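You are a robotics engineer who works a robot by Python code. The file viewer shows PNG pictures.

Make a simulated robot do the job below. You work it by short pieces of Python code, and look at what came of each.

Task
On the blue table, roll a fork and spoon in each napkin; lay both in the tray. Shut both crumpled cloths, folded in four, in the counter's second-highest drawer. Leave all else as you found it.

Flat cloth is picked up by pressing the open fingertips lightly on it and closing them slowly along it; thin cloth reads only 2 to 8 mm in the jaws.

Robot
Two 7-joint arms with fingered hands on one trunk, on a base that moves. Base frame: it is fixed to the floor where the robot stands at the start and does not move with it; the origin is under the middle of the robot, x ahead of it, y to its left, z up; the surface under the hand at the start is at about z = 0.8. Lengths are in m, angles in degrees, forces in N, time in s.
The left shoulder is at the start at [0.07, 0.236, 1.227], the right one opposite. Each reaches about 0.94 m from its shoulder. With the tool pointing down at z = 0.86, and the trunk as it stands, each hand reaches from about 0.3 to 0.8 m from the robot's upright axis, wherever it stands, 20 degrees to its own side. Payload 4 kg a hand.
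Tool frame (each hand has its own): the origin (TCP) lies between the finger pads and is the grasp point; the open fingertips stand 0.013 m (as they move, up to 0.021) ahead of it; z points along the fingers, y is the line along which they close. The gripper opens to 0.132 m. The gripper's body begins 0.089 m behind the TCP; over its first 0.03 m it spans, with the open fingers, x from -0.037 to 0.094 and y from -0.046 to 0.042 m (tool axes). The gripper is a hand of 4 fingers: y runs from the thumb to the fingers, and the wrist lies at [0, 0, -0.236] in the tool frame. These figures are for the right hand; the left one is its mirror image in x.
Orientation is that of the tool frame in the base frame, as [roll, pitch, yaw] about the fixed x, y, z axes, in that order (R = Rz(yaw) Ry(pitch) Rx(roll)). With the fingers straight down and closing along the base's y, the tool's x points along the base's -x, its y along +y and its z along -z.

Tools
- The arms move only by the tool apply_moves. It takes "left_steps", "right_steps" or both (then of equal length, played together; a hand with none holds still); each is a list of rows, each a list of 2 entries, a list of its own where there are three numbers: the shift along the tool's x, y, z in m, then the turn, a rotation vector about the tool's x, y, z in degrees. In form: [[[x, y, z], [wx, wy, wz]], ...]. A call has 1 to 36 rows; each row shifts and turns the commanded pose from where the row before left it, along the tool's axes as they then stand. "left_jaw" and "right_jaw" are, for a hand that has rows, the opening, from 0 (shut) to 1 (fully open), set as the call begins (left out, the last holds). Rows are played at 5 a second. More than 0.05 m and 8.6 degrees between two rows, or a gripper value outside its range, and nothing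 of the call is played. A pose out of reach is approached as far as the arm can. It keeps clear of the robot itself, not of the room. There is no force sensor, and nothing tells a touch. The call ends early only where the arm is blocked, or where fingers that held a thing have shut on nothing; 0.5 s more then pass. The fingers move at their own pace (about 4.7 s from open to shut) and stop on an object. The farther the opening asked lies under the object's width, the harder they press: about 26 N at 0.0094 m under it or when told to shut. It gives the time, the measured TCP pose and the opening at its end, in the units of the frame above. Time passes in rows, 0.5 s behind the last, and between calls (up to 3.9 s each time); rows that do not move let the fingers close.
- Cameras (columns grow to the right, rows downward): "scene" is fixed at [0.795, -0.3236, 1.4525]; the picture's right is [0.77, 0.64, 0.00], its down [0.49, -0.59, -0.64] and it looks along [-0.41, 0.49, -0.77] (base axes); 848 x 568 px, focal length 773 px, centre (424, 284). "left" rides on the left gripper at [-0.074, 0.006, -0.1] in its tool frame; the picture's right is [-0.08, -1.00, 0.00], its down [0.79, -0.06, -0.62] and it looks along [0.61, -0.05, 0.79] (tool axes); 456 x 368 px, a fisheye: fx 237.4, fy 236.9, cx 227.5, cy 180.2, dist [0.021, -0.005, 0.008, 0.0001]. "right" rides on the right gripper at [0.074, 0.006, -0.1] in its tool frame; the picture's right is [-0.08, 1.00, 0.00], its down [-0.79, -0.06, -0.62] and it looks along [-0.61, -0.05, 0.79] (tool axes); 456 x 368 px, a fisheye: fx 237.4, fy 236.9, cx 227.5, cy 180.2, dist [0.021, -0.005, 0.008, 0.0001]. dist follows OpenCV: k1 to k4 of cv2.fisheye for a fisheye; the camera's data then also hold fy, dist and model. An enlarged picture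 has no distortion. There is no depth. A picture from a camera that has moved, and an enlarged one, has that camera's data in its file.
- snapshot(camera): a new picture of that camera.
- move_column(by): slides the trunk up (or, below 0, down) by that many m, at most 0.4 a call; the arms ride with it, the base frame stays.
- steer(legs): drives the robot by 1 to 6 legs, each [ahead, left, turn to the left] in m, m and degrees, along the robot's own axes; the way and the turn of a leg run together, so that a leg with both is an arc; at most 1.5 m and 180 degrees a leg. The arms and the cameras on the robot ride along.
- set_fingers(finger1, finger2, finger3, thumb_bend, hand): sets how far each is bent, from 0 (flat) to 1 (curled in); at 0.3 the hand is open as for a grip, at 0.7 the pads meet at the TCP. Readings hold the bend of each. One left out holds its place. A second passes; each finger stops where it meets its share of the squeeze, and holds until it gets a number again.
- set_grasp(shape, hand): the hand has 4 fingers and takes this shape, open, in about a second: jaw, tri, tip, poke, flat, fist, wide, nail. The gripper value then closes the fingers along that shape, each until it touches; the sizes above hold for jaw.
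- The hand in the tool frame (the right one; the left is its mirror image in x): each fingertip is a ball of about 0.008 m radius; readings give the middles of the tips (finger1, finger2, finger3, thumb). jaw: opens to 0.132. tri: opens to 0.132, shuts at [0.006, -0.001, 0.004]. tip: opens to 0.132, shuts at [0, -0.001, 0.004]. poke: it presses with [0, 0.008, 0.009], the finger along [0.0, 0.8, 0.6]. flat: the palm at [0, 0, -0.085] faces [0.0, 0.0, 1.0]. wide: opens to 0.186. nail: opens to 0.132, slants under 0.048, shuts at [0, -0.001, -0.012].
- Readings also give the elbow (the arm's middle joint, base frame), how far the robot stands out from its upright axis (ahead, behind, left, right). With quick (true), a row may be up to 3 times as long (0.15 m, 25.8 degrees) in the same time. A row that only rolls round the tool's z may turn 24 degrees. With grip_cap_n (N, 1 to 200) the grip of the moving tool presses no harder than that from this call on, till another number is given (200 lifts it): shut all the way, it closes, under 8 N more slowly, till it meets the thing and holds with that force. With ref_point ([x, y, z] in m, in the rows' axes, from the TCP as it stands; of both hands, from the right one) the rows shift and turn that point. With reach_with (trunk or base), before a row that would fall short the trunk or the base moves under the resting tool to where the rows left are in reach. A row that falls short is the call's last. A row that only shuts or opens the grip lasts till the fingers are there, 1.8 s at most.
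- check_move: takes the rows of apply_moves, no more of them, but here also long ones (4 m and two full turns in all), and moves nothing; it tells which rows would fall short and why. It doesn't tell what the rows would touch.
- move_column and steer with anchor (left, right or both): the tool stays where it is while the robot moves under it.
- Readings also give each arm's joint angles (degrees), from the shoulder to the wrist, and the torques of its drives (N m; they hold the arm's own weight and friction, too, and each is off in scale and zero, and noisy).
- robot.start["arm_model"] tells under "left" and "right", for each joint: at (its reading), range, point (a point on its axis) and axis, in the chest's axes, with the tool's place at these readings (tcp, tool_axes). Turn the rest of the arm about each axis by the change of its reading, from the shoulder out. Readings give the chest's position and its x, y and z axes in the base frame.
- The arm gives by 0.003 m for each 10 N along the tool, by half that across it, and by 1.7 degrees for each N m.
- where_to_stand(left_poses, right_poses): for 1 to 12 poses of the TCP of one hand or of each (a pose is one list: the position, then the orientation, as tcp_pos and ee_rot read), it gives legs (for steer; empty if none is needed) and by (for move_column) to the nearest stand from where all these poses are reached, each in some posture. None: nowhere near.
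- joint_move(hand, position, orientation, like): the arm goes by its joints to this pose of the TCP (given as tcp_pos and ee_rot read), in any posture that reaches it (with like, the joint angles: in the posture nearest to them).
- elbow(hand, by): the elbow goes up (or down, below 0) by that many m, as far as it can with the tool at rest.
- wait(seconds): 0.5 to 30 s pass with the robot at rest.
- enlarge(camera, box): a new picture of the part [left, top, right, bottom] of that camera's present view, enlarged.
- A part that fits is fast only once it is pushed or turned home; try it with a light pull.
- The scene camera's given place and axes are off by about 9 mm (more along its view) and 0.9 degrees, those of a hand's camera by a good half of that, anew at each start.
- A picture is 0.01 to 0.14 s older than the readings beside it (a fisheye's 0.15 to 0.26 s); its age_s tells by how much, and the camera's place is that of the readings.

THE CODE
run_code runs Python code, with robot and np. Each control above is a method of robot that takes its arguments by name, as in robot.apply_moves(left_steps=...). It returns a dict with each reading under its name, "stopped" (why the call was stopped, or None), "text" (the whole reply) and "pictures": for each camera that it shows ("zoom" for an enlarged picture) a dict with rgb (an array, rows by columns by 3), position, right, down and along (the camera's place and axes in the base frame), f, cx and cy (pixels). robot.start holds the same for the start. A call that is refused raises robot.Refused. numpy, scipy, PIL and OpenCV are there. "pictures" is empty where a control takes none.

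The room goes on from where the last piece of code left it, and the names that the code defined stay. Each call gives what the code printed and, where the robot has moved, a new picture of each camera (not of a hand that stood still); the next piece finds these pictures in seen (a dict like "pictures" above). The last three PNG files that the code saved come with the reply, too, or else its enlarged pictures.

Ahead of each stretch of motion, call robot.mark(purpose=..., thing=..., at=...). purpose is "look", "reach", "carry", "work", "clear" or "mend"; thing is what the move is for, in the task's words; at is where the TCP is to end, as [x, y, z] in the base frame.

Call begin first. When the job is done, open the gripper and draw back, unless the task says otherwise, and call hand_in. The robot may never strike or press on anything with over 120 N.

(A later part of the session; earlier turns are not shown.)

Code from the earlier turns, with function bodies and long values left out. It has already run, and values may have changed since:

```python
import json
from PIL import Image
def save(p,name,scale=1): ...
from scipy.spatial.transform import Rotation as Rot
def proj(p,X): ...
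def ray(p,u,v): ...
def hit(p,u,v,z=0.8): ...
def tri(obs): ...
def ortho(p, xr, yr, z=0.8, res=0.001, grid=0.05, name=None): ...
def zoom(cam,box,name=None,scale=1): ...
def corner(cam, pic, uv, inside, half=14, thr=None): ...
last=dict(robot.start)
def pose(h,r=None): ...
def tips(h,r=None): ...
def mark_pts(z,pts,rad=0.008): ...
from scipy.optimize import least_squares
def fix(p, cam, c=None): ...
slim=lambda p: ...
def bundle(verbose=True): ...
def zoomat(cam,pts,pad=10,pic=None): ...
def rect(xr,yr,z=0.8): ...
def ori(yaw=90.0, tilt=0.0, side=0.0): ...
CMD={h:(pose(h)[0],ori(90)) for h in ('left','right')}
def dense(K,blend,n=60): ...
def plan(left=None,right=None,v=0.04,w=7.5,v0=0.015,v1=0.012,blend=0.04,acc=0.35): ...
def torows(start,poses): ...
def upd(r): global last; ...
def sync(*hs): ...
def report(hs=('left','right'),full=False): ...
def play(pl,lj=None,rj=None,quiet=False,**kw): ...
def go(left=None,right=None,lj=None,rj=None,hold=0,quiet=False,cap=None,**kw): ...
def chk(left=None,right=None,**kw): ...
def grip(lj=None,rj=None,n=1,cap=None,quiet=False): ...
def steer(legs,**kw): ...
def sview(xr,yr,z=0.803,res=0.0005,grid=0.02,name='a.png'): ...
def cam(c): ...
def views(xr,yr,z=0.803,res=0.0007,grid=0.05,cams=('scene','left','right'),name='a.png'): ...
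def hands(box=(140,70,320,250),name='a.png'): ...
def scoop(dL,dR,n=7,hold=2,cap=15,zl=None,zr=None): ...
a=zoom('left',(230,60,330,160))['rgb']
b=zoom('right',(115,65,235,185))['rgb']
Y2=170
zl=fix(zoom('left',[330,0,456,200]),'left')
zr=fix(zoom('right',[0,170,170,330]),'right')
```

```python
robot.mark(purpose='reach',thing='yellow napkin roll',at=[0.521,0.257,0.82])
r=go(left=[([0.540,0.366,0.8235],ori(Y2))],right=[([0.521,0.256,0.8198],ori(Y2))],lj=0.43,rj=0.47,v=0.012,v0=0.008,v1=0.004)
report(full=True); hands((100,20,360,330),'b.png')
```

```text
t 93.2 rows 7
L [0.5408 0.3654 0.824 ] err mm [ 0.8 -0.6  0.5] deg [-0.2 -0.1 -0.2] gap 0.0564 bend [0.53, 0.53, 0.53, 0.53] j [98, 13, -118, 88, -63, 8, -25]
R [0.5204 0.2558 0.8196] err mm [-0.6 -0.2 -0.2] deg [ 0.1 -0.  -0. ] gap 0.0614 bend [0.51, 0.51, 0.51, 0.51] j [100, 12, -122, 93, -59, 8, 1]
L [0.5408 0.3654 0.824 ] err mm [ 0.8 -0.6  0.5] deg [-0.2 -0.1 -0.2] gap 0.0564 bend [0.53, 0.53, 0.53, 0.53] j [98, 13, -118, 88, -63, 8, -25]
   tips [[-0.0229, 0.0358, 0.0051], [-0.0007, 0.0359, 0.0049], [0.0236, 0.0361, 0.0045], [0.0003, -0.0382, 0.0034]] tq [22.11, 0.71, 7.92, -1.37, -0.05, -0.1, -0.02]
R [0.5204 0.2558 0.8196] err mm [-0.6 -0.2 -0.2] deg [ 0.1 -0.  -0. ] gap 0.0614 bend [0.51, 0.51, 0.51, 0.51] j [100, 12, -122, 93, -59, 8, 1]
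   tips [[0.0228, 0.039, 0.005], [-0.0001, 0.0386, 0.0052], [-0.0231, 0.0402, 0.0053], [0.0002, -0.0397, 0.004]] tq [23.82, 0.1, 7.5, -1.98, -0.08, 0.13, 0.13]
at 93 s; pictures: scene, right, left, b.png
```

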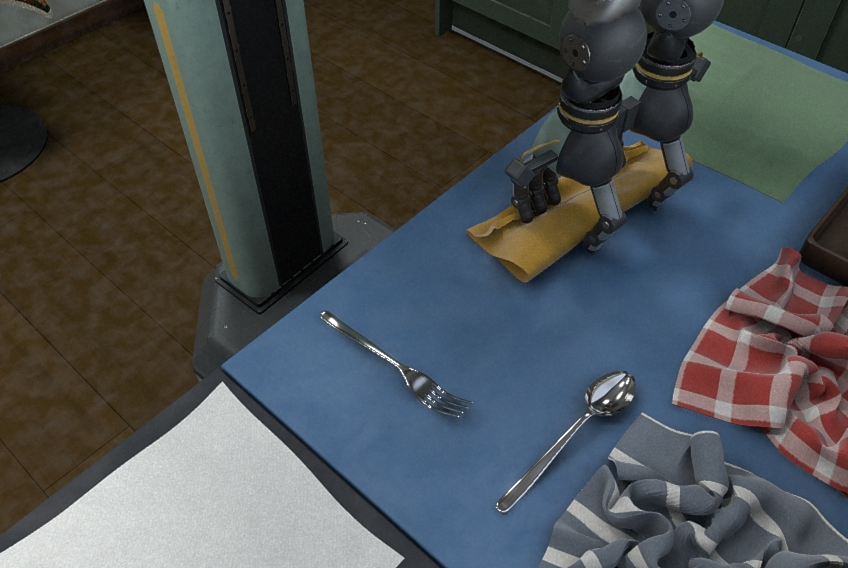

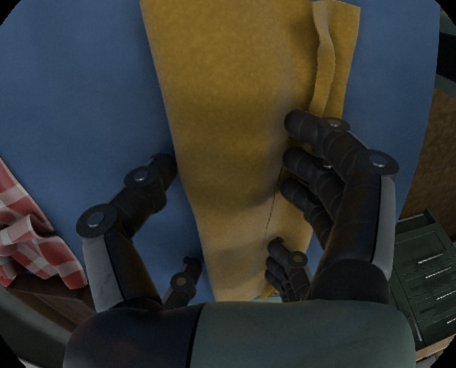

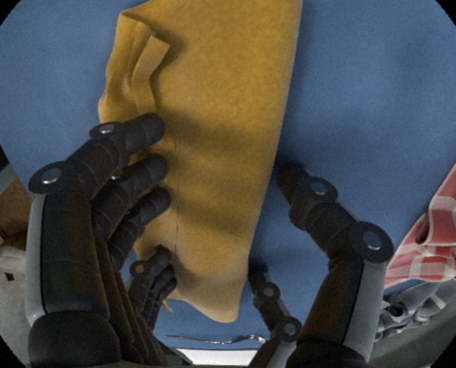

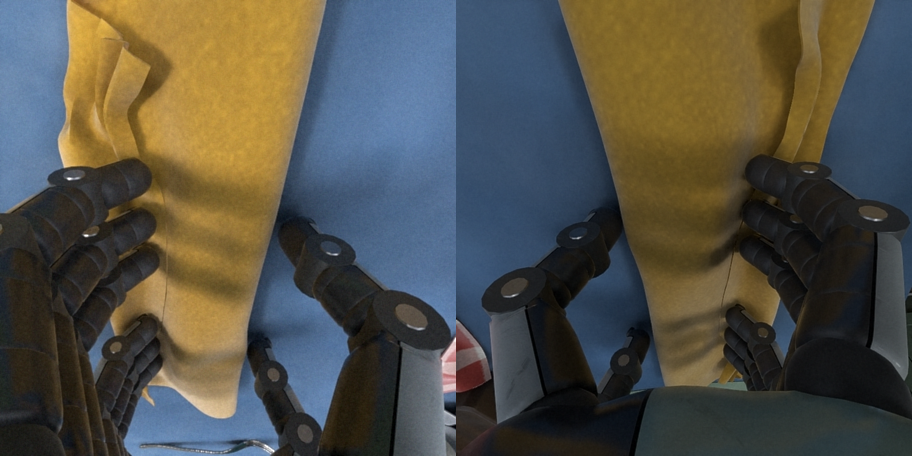

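```python
robot.mark(purpose='work',thing='yellow napkin roll',at=[0.521,0.256,0.8185])
pl={'left':[(np.array([0.540,0.366,0.8225]),ori(Y2))]*10,'right':[(np.array([0.521,0.256,0.8183]),ori(Y2))]*10}
play(pl,0.03,0.13,quiet=True,grip_cap_n=9); report(full=True); hands((100,20,360,330),'b.png')
zs=zoomat('scene',rect((0.45,0.6),(0.15,0.46),0.82),20); save(zs,'a.png')
```

```text
L [0.5402 0.3652 0.8232] err mm [ 0.2 -0.8  0.7] deg [-0.2 -0.1 -0.2] gap 0.012 bend [0.66, 0.66, 0.67, 0.66] j [98, 13, -118, 88, -63, 8, -25]
   tips [[-0.0227, 0.0152, 0.0054], [0.0, 0.0135, 0.0065], [0.0224, 0.0134, 0.0051], [0.0003, -0.0179, 0.0045]] tq [21.45, 0.89, 8.08, -1.15, -0.28, -0.25, -0.05]
R [0.521  0.2556 0.8182] err mm [ 0.  -0.4 -0.1] deg [ 0.1 -0.  -0. ] gap 0.0234 bend [0.65, 0.62, 0.64, 0.62] j [100, 12, -122, 92, -59, 8, 0]
   tips [[0.0226, 0.0163, 0.0053], [-0.0003, 0.0212, 0.0045], [-0.0228, 0.0182, 0.005], [0.0, -0.021, 0.0039]] tq [22.96, -0.48, 6.92, -1.35, -0.3, 0.14, 0.14]
at 96 s; pictures: scene, right, left, b.png, a.png
```

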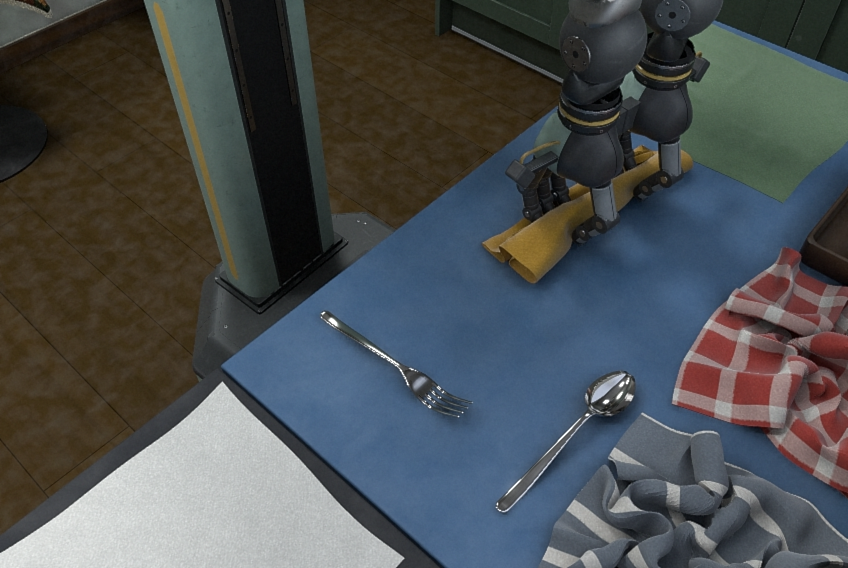

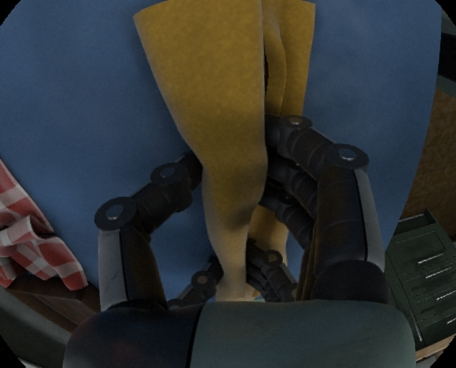

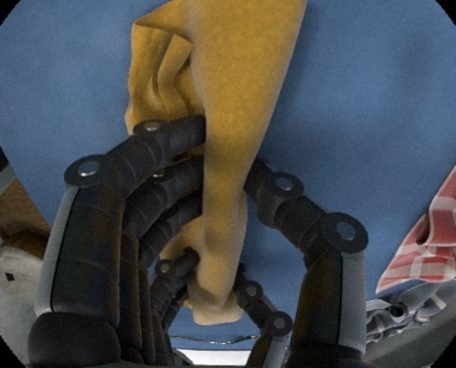

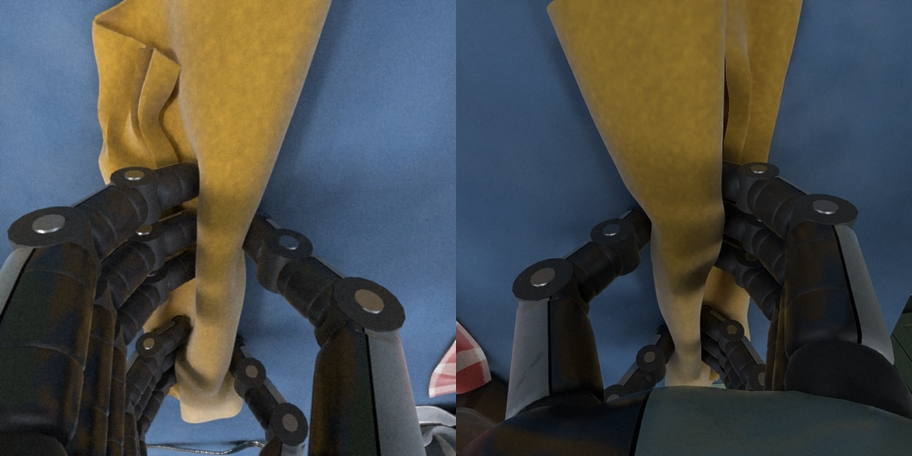

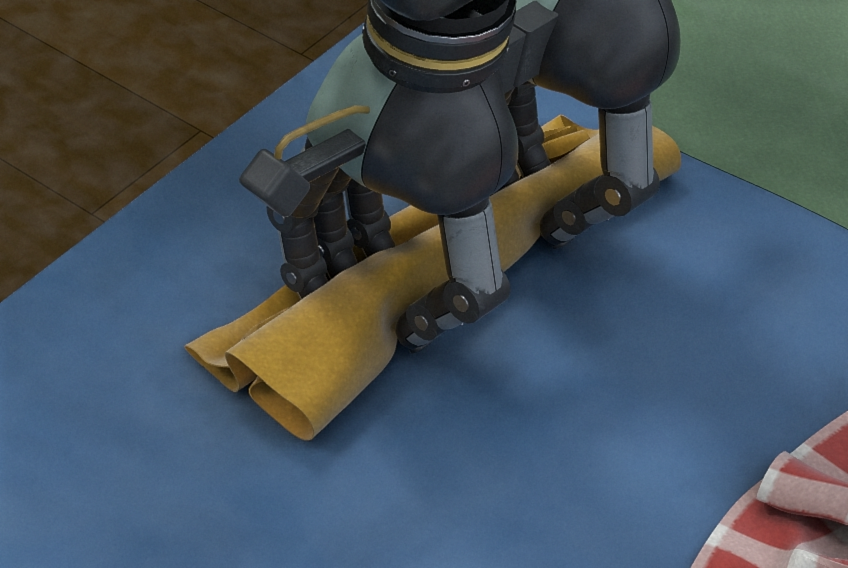

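```python
r=go(left=[([0.55,0.366,0.885],ori(Y2))],right=[([0.531,0.256,0.881],ori(Y2))],v=0.012,v0=0.005,v1=0.008)
hands((100,0,360,330),'b.png')
zs=zoomat('scene',rect((0.47,0.58),(0.15,0.46),0.86),30); save(zs,'a.png')
```

```text
t 97.8 rows 7
L [0.5501 0.3661 0.8855] err mm [0.1 0.1 0.5] deg [-0.1 -0.1 -0.2] gap 0.0114 bend [0.67, 0.67, 0.67, 0.66] j [104, 14, -117, 90, -67, 14, -24]
R [0.5308 0.2558 0.8807] err mm [-0.2 -0.2 -0.3] deg [ 0.1 -0.1 -0. ] gap 0.0216 bend [0.66, 0.62, 0.65, 0.64] j [106, 13, -119, 94, -64, 14, 0]
at 99 s; pictures: scene, right, left, b.png, a.png
```

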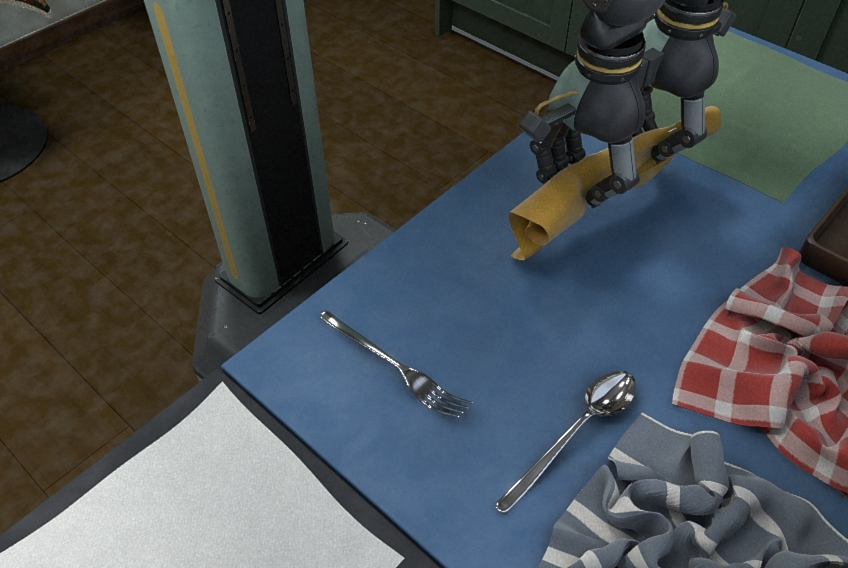

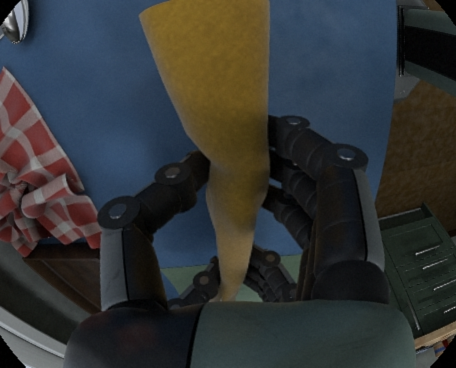

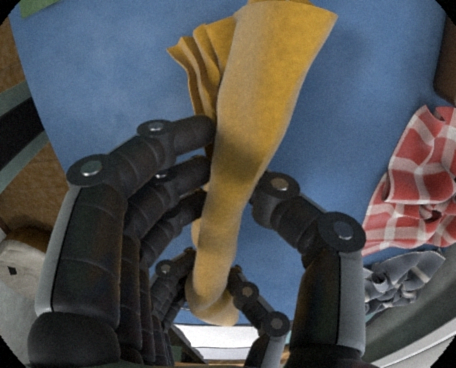

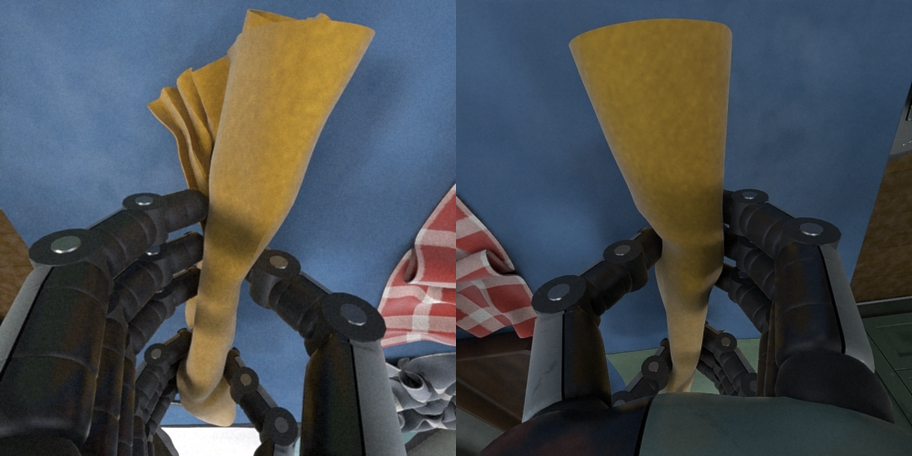

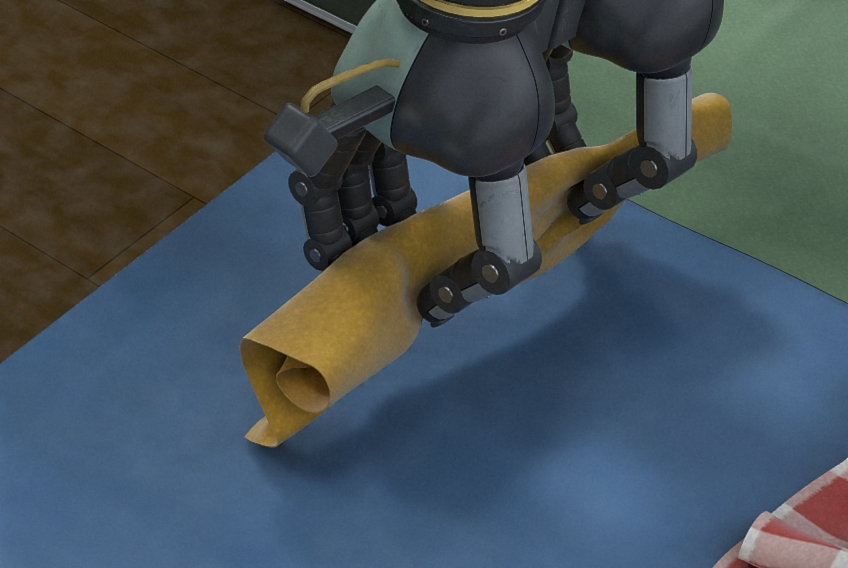

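```python
def P6(p,R): return [float(x) for x in p]+[float(x) for x in R.as_euler('xyz',degrees=True)]
for t in (0,10,20,30):
    r=robot.where_to_stand(left_poses=[P6([0.90,0.625,0.875],ori(177,t)),P6([0.865,0.625,0.83],ori(177,t))],right_poses=[P6([0.895,0.515,0.875],ori(177,t)),P6([0.86,0.515,0.83],ori(177,t))])
    print(t,r['text'][:300])
Sx=cam('scene'); save(zoom('scene',(180,190,420,390)),'a.png')
for uv in [(192,362),(205,285),(217,265),(345,213),(368,213),(396,232)]:
    print(uv,[hit(Sx,*uv,z)[:2]-np.array([0,0.31]) for z in (0.15,0.25)])
import glob; print(sorted(glob.glob('pics/*left.png'))[-60:])
```

```text
0 legs: None
by: None
10 legs: [[0.3, 0.6, 0.0], [0.0, 0.0, -30.0]]
by: -0.2
20 legs: None
by: None
30 legs: [[0.225, 0.6, 0.0], [0.0, 0.0, -30.0]]
by: -0.1
(192, 362) [array([-0.1315, -0.2503]), array([-0.0604, -0.2796])]
(205, 285) [array([-0.2708, -0.1014]), array([-0.1889, -0.1422])]
(217, 265) [array([-0.2962, -0.0461]), array([-0.2123, -0.0912])]
(345, 213) [array([-0.1922,  0.2591]), array([-0.1164,  0.1906])]
(368, 213) [array([-0.1505,  0.2945]), array([-0.0779,  0.2233])]
(396, 232) [array([-0.0581,  0.2906]), array([0.0074, 0.2197])]
['pics/000_left.png', 'pics/001_left.png', 'pics/038_left.png', 'pics/043_left.png', 'pics/045_left.png', 'pics/053_left.png', 'pics/057_left.png', 'pics/059_left.png', 'pics/073_left.png', 'pics/076_left.png', 'pics/081_left.png', 'pics/083_left.png', 'pics/087_left.png', 'pics/094_left.png', 'pics/097_left.png', 'pics/104_left.png', 'pics/108_left.png', 'pics/112_left.png', 'pics/116_left.png', 'pics/122_left.png', 'pics/128_left.png', 'pics/136_left.png', 'pics/138_left.png', 'pics/139_left.png', 'pics/143_left.png', 'pics/148_left.png', 'pics/152_left.png', 'pics/158_left.png', 'pics/162_left.png', 'pics/166_left.png',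 'pics/171_left.png', 'pics/176_left.png', 'pics/178_left.png', 'pics/186_left.png', 'pics/192_left.png', 'pics/195_left.png', 'pics/204_left.png', 'pics/207_left.png', 'pics/215_left.png', 'pics/219_left.png', 'pics/224_left.png', 'pics/228_left.png', 'pics/234_left.png', 'pics/240_left.png']
at 99 s; pictures: scene, a.png
```

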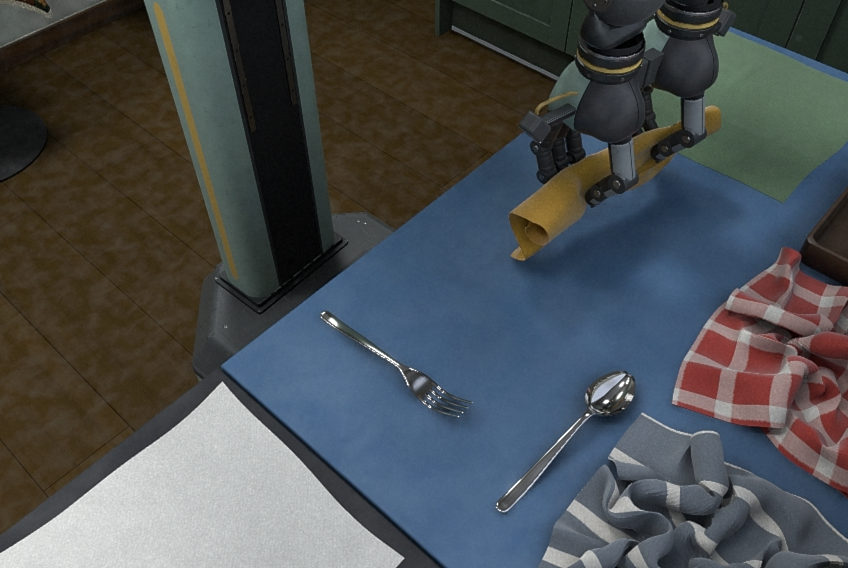

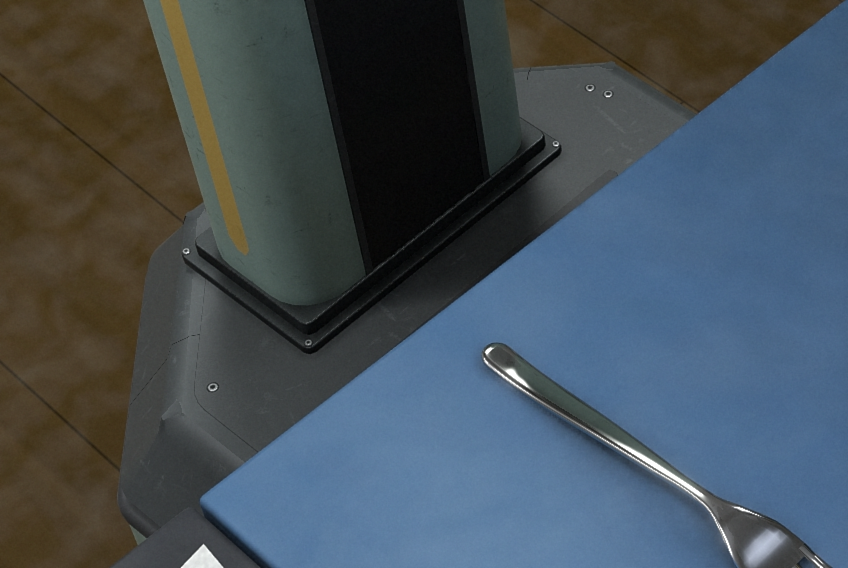

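```python
AM=robot.start['arm_model']
def fk(h,q):
    m=AM[h]; pts=np.array(m['point']+[m['tcp']],float); ax=np.array(m['axis'],float); T=np.array(m['tool_axes'],float).T.copy()
    ax/=np.linalg.norm(ax,axis=1)[:,None]
    for i in range(7):
        M=Rot.from_rotvec(ax[i]*np.radians(q[i]-m['at'][i])).as_matrix()
        pts[i+1:]=pts[i]+(pts[i+1:]-pts[i])@M.T; ax[i+1:]=ax[i+1:]@M.T; T=M@T
    return pts,T
def ik(h,p,R,base=(0,0,0),cz=1.2267,q0=None):
    B=Rot.from_euler('z',base[2],degrees=True); pc=B.inv().apply(np.array(p,float)-[base[0],base[1],0])-[0.0044,0,cz]; Rc=(B.inv()*R).as_matrix()
    q0=np.array(last[h+'_joint angles'] if q0 is None else q0,float); rg=np.array(AM[h]['range'],float)
    def f(q):
        pts,T=fk(h,q); return np.concatenate([(pts[-1]-pc)*1000,Rot.from_matrix(T@Rc.T).as_rotvec()*300,(q-q0)*0.002])
    s=least_squares(f,np.clip(q0,rg[:,0]+4,rg[:,1]-4),bounds=(rg[:,0]+3,rg[:,1]-3))
    return round(float(np.linalg.norm(s.fun[:6])),1),np.round(s.x).astype(int)
print(fk('left',last['left_joint angles'])[0][-1]+last['chest position'])
for bx,by in ((0.15,0.55),(0.2,0.52),(0.25,0.47)):
  for t in (0,15):
    print(bx,by,t,ik('left',[0.90,0.625,0.875],ori(177,t),(bx,by,0)),ik('right',[0.895,0.515,0.875],ori(177,t),(bx,by,0)))
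def load(n):
    j=json.load(open('pics/%s.json'%n)); j={k:(np.array(v) if isinstance(v,list) else v) for k,v in j.items()}; j['rgb']=np.array(Image.open('pics/%s.png'%n).convert('RGB')); return j
for n in ('087_left','094_left','097_left'): print(n,load(n)['position'])
q=fix(load('094_left'),'left')
ortho(q,(-0.4,0.5),(-0.15,0.75),z=0.2,res=0.0015,grid=0.1,name='a.png');
```

```text
[0.5488 0.3662 0.89  ]
0.15 0.55 0 (29.9, array([  92,  -11, -144,   23,  -59,   48,  -44])) (33.7, array([  92,  -15, -144,   23,  -58,   48,  -34]))
0.15 0.55 15 (0.0, array([  97,   -2, -131,   45,  -53,   22,  -36])) (0.0, array([  99,  -10, -141,   43,  -48,   29,  -20]))
0.2 0.52 0 (0.0, array([  99,   -4, -143,   42,  -55,   45,  -36])) (7.5, array([  93,  -18, -144,   25,  -61,   49,  -31]))
0.2 0.52 15 (0.0, array([ 101,   12, -123,   68,  -56,    9,  -33])) (0.0, array([ 102,   -6, -130,   58,  -54,   17,  -17]))
0.25 0.47 0 (0.0, array([ 102,   13, -126,   65,  -64,   24,  -40])) (0.0, array([ 102,  -18, -141,   46,  -52,   44,  -13]))
0.25 0.47 15 (0.0, array([ 103,   24, -122,   86,  -57,    1,  -30])) (0.0, array([ 103,   -8, -125,   66,  -57,   11,   -9]))
087_left [0.4862 0.3938 0.9109]
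094_left [0.4157 0.5483 0.9855]
097_left [0.4154 0.5494 0.9848]
at 99 s; pictures: a.png
```

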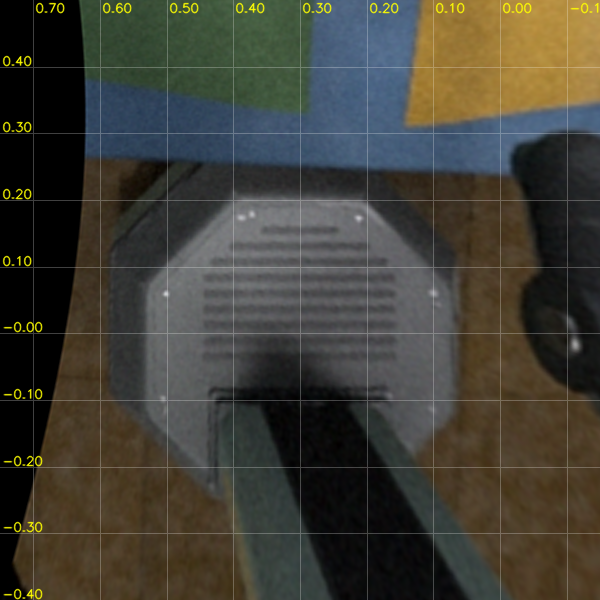

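```python
for cz in (1.2267,1.1):
  for t in (15,25,35):
    for x,z in ((0.895,0.875),(0.86,0.835)):
      print(cz,t,x,ik('left',[x+0.003,0.625,z],ori(177,t),(0.11,0.57,0),cz),ik('right',[x-0.003,0.515,z],ori(177,t),(0.11,0.57,0),cz))
```

```text
1.2267 15 0.895 (7.9, array([  89,  -14, -144,   18,  -50,   39,  -38])) (6.5, array([  90,  -15, -144,   18,  -52,   38,  -33]))
1.2267 15 0.86 (0.0, array([  92,   -7, -137,   37,  -49,   26,  -34])) (0.0, array([  95,   -8, -143,   42,  -45,   27,  -21]))
1.2267 25 0.895 (0.0, array([  95,   -2, -129,   44,  -48,   12,  -35])) (0.0, array([  98,   -5, -138,   47,  -45,   15,  -22]))
1.2267 25 0.86 (0.0, array([  94,    3, -126,   56,  -47,    2,  -32])) (0.0, array([  97,   -1, -134,   57,  -45,    5,  -19]))
1.2267 35 0.895 (0.0, array([  96,    5, -126,   60,  -43,   -7,  -32])) (0.0, array([ 100,    0, -134,   60,  -42,   -4,  -18]))
1.2267 35 0.86 (0.0, array([  94,    7, -126,   68,  -41,  -14,  -29])) (0.0, array([  98,    2, -134,   68,  -42,  -11,  -15]))
1.1 15 0.895 (6.6, array([ 102,  -14, -144,   22,  -58,   47,  -41])) (5.3, array([ 103,  -14, -144,   23,  -60,   46,  -36]))
1.1 15 0.86 (0.0, array([ 106,   -5, -132,   44,  -58,   30,  -36])) (0.0, array([ 109,   -6, -138,   49,  -53,   32,  -23]))
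1.1 25 0.895 (0.0, array([ 108,   -1, -127,   48,  -56,   18,  -36])) (0.0, array([ 111,   -4, -135,   51,  -52,   22,  -23]))
1.1 25 0.86 (0.0, array([ 106,    5, -122,   62,  -56,    7,  -31])) (0.0, array([ 110,    2, -129,   64,  -53,   11,  -20]))
1.1 35 0.895 (0.0, array([ 108,    7, -121,   65,  -52,   -1,  -31])) (0.0, array([ 112,    2, -129,   65,  -50,    3,  -19]))
1.1 35 0.86 (0.0, array([ 106,   11, -121,   75,  -51,   -8,  -26])) (0.0, array([ 111,    6, -128,   75,  -50,   -5,  -14]))
at 99 s; pictures: none, as the robot has not moved
```

```python
def bundle_frame():
    C=(CMD['left'][0]+CMD['right'][0])/2; R=CMD['right'][1]
    return {h:(R.inv().apply(CMD[h][0]-C),R.inv()*CMD[h][1]) for h in CMD}
def both(BF,keys):
    return {h:[(np.array(c,float)+R.apply(BF[h][0]),R*BF[h][1]) for c,R in keys] for h in BF}
robot.mark(purpose='carry',thing='yellow napkin roll',at=[0.86,0.515,0.835])
r=steer([[0.108,0.258,0]])
BF=bundle_frame(); print(BF['left'][0])
r=go(**both(BF,[([0.70,0.57,0.925],ori(174,10)),([0.80,0.57,0.935],ori(177.3,20))]),v=0.025,v0=0.008,v1=0.012)
views((0.68,1.02),(0.33,0.83),z=0.84,res=0.0009,grid=0.05,cams=('left','right'))
```

```text
t 110.8 base [0.1052, 0.56, -0.3] stopped stopped in leg 1: the robot was blocked (the scanner: something stands in the base's way); the commanded pose is now the measured one
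L [0.6559 0.6171 0.8853] err mm [0. 0. 0.] deg [0. 0. 0.] gap 0.0034 bend [0.7, 0.7, 0.7, 0.68] j [104, 14, -117, 90, -67, 14, -24]
R [0.636  0.5073 0.8807] err mm [0. 0. 0.] deg [0. 0. 0.] gap 0.0177 bend [0.66, 0.63, 0.65, 0.64] j [106, 13, -119, 94, -64, 14, 0]
[-0.0558 -0.0002 -0.0022]
t 113.2 rows 9
L [0.8023 0.6254 0.9369] err mm [ 0.3 -0.4 -0.2] deg [ 0.1  0.2 -0.1] gap 0.0034 bend [0.7, 0.7, 0.7, 0.68] j [106, 12, -117, 76, -61, 3, -27]
R [0.7987 0.5141 0.9328] err mm [ 0.7 -0.1 -0.1] deg [-0.  -0.2 -0. ] gap 0.0177 bend [0.66, 0.64, 0.65, 0.64] j [109, 5, -124, 75, -57, 7, -16]
at 114 s; pictures: scene, right, left, a.png
```

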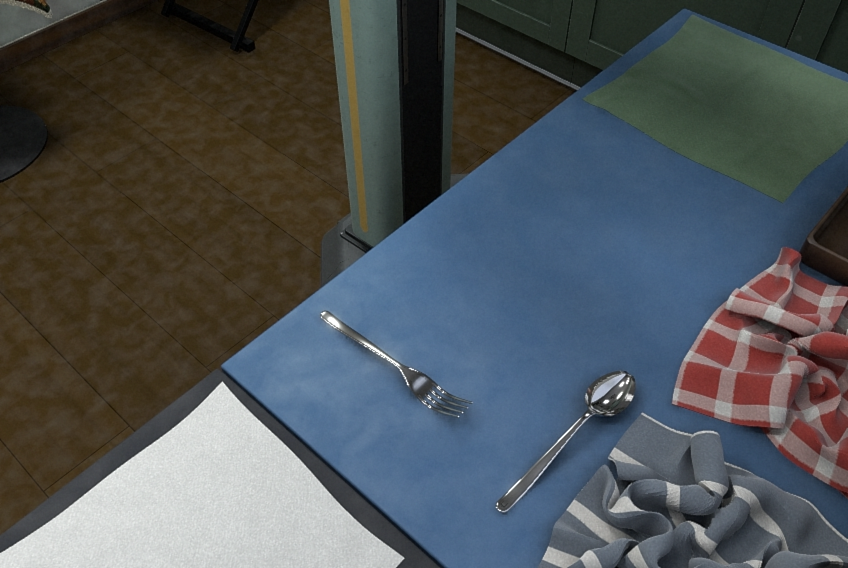

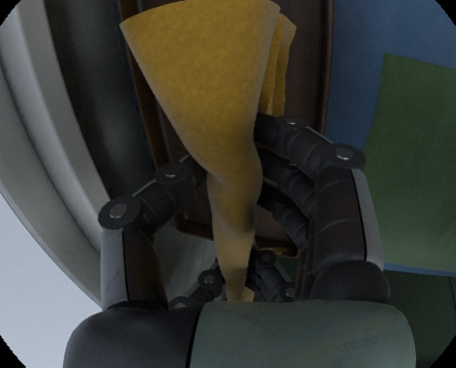

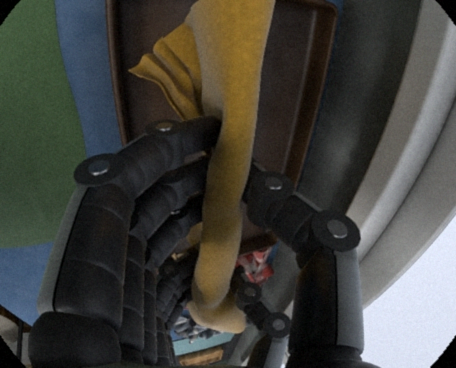

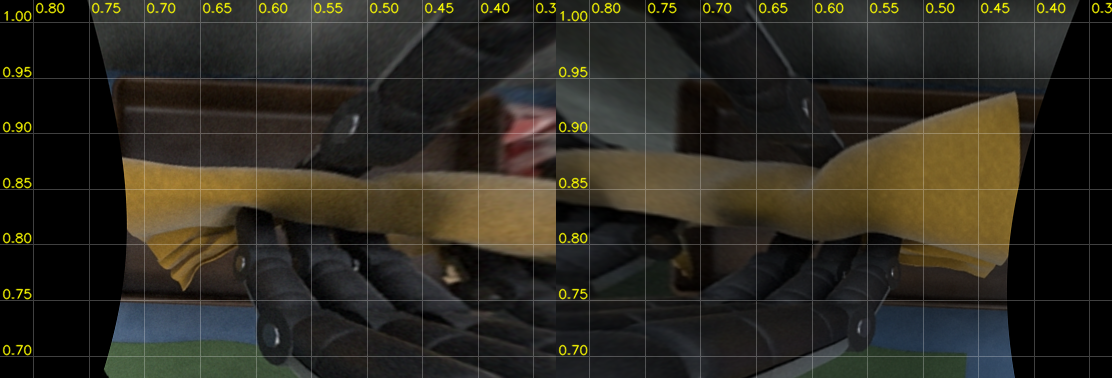

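```python
zl=fix(zoom('left',[90,0,370,270]),'left'); zr=fix(zoom('right',[100,0,370,280]),'right')
Image.fromarray(np.hstack([zl['rgb'],zr['rgb']])).resize((1600,800)).save('a.png')
Image.fromarray(np.hstack([ortho(z,(0.7,1.0),(0.33,0.8),z=0.84,res=0.0006,grid=0.025) for z in (zl,zr)])).save('b.png')
```

```text
at 114 s; pictures: a.png, b.png
```

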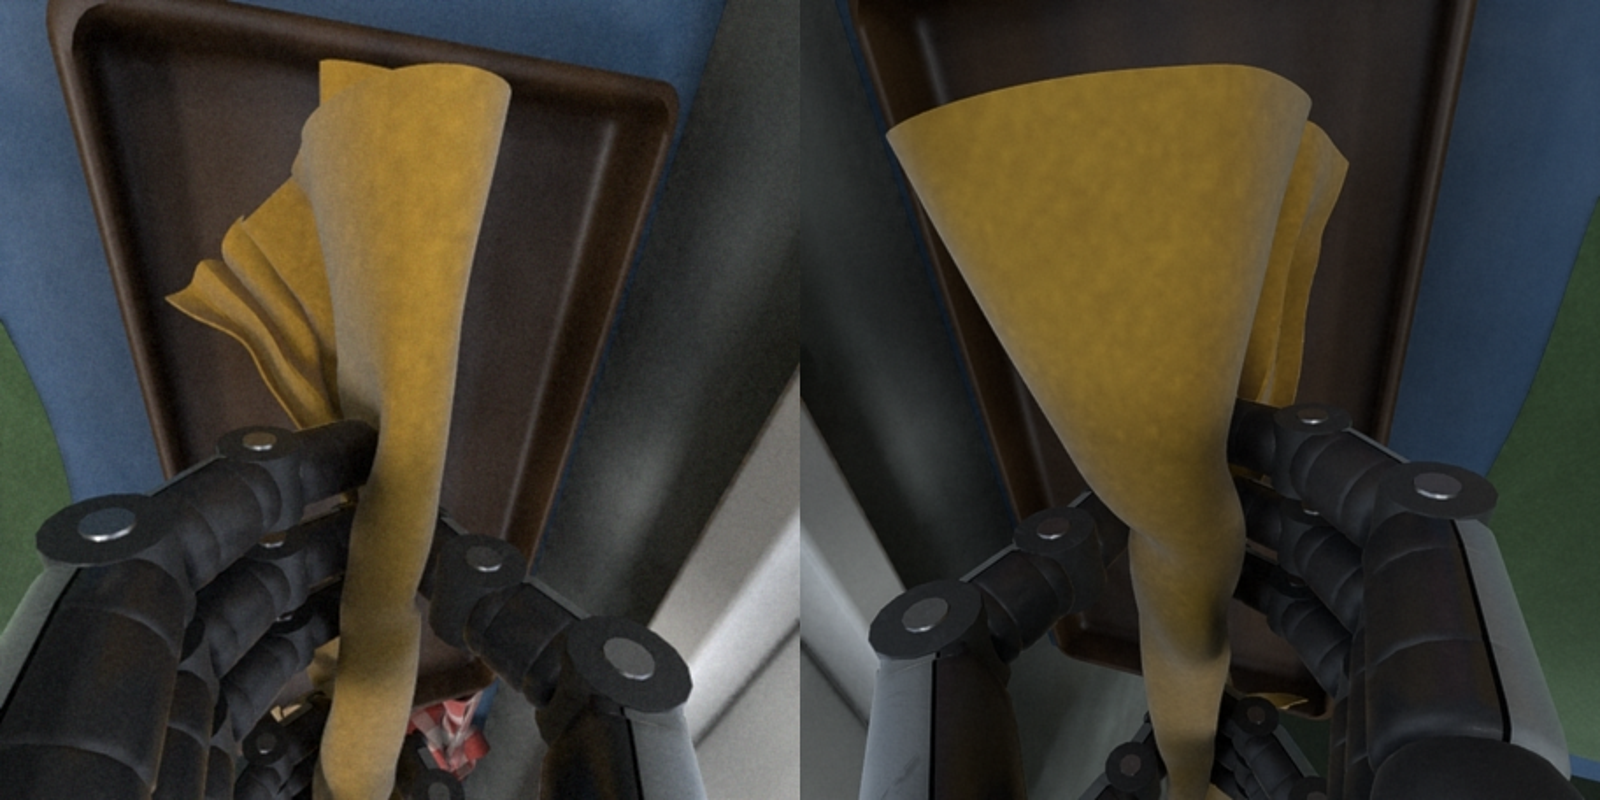

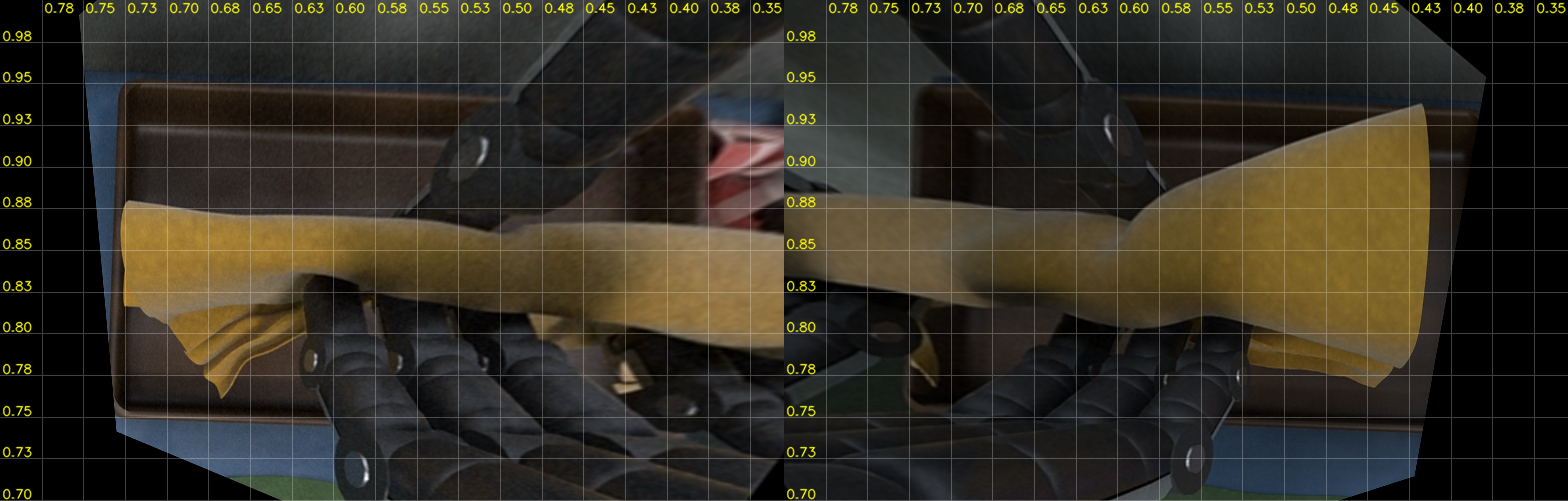

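```python
for bx in (0.1,0.0):
  for x in (0.5,0.56):
    for t in (-45,-60,-75):
      print(bx,x,t,ik('left',[x,0.365,0.84],ori(177.3,t),(bx,0.31,0)),ik('right',[x,0.255,0.84],ori(177.3,t),(bx,0.31,0)))
```

```text
0.1 0.5 -45 (0.0, array([  92,   -1, -128,   67,  -81,   57,  -37])) (0.0, array([  95,    2, -131,   72,  -70,   59,  -25]))
0.1 0.5 -60 (32.3, array([  91,   -9, -144,   60,  -81,   78,  -47])) (23.1, array([  91,   -7, -144,   61,  -75,   80,  -39]))
0.1 0.5 -75 (84.8, array([  91,   -6, -144,   67,  -70,   84,  -35])) (71.8, array([  91,   -3, -144,   67,  -60,   87,  -24]))
0.1 0.56 -45 (14.9, array([  93,  -11, -144,   51,  -81,   72,  -49])) (8.0, array([  92,  -10, -144,   51,  -79,   74,  -44]))
0.1 0.56 -60 (69.8, array([  92,   -8, -144,   56,  -79,   77,  -47])) (60.3, array([  93,   -6, -144,   57,  -71,   80,  -37]))
0.1 0.56 -75 (121.8, array([  93,   -4, -144,   64,  -64,   85,  -30])) (107.3, array([  92,   -1, -144,   63,  -49,   89,  -14]))
0.0 0.5 -45 (39.7, array([  92,  -11, -144,   47,  -81,   71,  -50])) (33.0, array([  93,   -9, -144,   48,  -76,   73,  -42]))
0.0 0.5 -60 (94.7, array([  93,   -7, -144,   54,  -77,   77,  -45])) (85.1, array([  93,   -5, -144,   55,  -68,   80,  -35]))
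0.0 0.5 -75 (146.2, array([  94,   -3, -144,   62,  -58,   86,  -25])) (73.1, array([  78,    2, -144,   38,   28,  112,   57]))
0.0 0.56 -45 (77.2, array([  93,  -10, -144,   44,  -77,   70,  -48])) (70.5, array([  93,   -8, -144,   45,  -72,   72,  -40]))
0.0 0.56 -60 (132.2, array([  94,   -6, -144,   51,  -72,   76,  -42])) (122.1, array([  94,   -4, -144,   51,  -63,   79,  -31]))
0.0 0.56 -75 (126.7, array([  79,    1, -144,   34,   29,  112,   56])) (111.1, array([  79,    1, -144,   32,   24,  112,   53]))
at 114 s; pictures: none, as the robot has not moved
```

```python
robot.mark(purpose='mend',thing='yellow napkin roll',at=[0.5,0.255,0.835])
r=go(**both(BF,[([0.70,0.57,0.935],ori(178,8)),([0.625,0.565,0.905],ori(179,0))]),v=0.03,v0=0.01,v1=0.012,quiet=True)
r=steer([[-0.003,-0.25,0]])
BF=bundle_frame(); C=(CMD['left'][0]+CMD['right'][0])/2; print(C)
robot.mark(purpose='work',thing='yellow napkin roll',at=[0.5,0.255,0.835])
r=go(**both(BF,[([0.615,0.312,0.868],ori(179,-3)),([0.575,0.312,0.852],ori(179,-15)),([0.545,0.312,0.845],ori(179,-25))]),v=0.01,v0=0.008,v1=0.008,w=5)
zs=zoomat('scene',rect((0.48,0.62),(0.15,0.46),0.82),30); save(zs,'a.png'); hands((100,0,360,330),'b.png')
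```

```text
t 124.5 base [0.0985, 0.3095, -0.3] stopped None
L [0.6218 0.3696 0.9077] err mm [0. 0. 0.] deg [0. 0. 0.] gap 0.0031 bend [0.7, 0.7, 0.7, 0.68] j [105, 17, -112, 98, -71, 12, -11]
R [0.6197 0.2581 0.9027] err mm [0. 0. 0.] deg [0. 0. 0.] gap 0.0179 bend [0.66, 0.64, 0.65, 0.64] j [109, 14, -118, 98, -64, 15, -6]
[0.6208 0.3138 0.9052]
t 128.2 rows 12
L [0.5474 0.3683 0.8474] err mm [0.6 0.6 0.3] deg [-0.2  0.   0.2] gap 0.0034 bend [0.7, 0.7, 0.7, 0.68] j [108, 6, -135, 90, -50, 42, -8]
R [0.5432 0.2577 0.8428] err mm [ 0.   1.4 -0.1] deg [-0.  -0.3 -0.2] gap 0.0161 bend [0.66, 0.64, 0.66, 0.65] j [98, 10, -121, 86, -67, 34, -15]
at 128 s; pictures: scene, right, left, a.png, b.png
```

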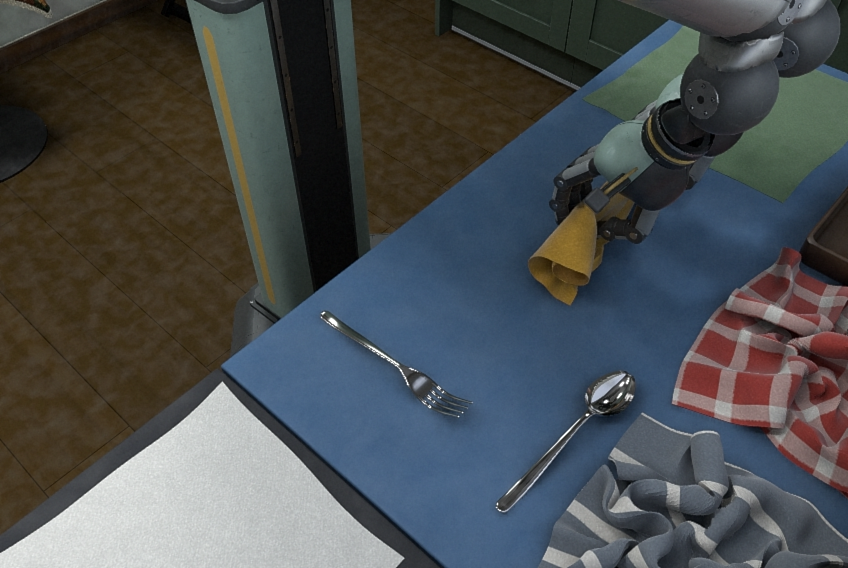

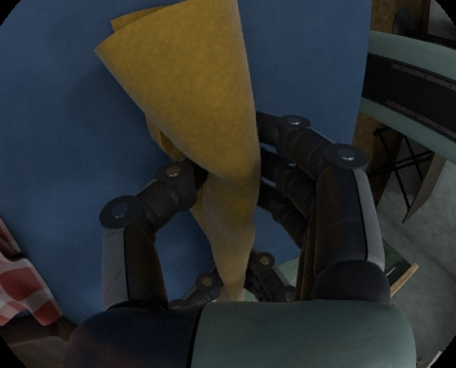

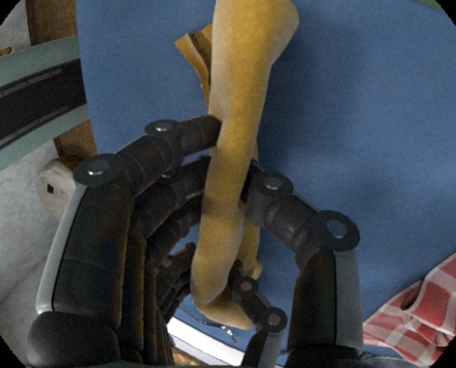

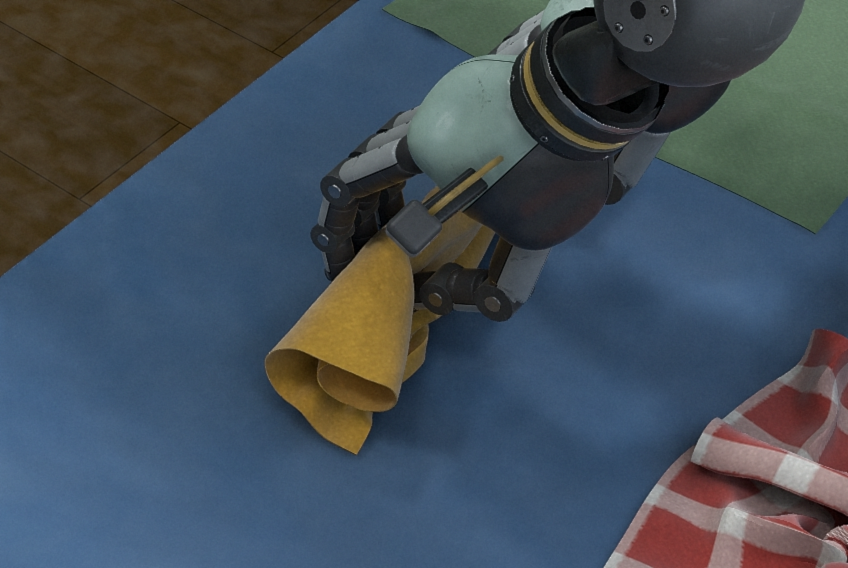

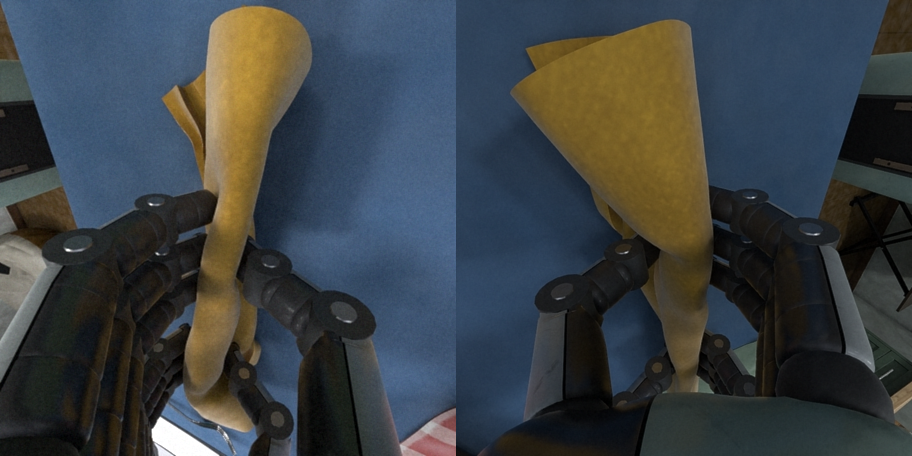

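```python
r=go(left=[([0.507,0.3677,0.838],ori(179,-33))],right=[([0.505,0.2565,0.834],ori(179,-33))],v=0.01,v0=0.008,v1=0.006,w=4)
robot.mark(purpose='clear',thing='yellow napkin roll',at=[0.53,0.2565,0.89])
pl={h:[(CMD[h][0]+np.array([0.002,0,0.011])*min(1,(i+1)/8),ori(179,-33+8*min(1,(i+1)/8))) for i in range(8)] for h in CMD}
play(pl,0.42,0.45,quiet=True)
r=go(left=[([0.52,0.372,0.89],ori(179,-8))],right=[([0.518,0.252,0.887],ori(179,-8))],v=0.012,v0=0.006,v1=0.008)
zs=zoomat('scene',rect((0.46,0.6),(0.15,0.46),0.82),30); save(zs,'a.png'); hands((100,0,360,330),'b.png')
```

```text
t 129.7 rows 5
L [0.5066 0.3688 0.8387] err mm [-0.4  1.1  0.7] deg [0.  0.1 0. ] gap 0.0034 bend [0.7, 0.7, 0.7, 0.68] j [106, 4, -138, 90, -46, 49, -6]
R [0.505  0.2575 0.8341] err mm [0.  1.  0.1] deg [ 0.   0.2 -0.2] gap 0.0156 bend [0.66, 0.65, 0.66, 0.65] j [96, 9, -121, 85, -69, 40, -16]
t 133.3 rows 5
L [0.519  0.3735 0.89  ] err mm [-1.   1.5  0. ] deg [-0.1 -0.1 -0.1] gap 0.0554 bend [0.53, 0.53, 0.53, 0.53] j [113, 16, -123, 114, -57, 18, 3]
R [0.5174 0.2538 0.8868] err mm [-0.6  1.8 -0.2] deg [ 0.1  0.1 -0.1] gap 0.0585 bend [0.52, 0.52, 0.52, 0.53] j [106, 18, -115, 112, -66, 15, 3]
at 133 s; pictures: scene, right, left, a.png, b.png
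```

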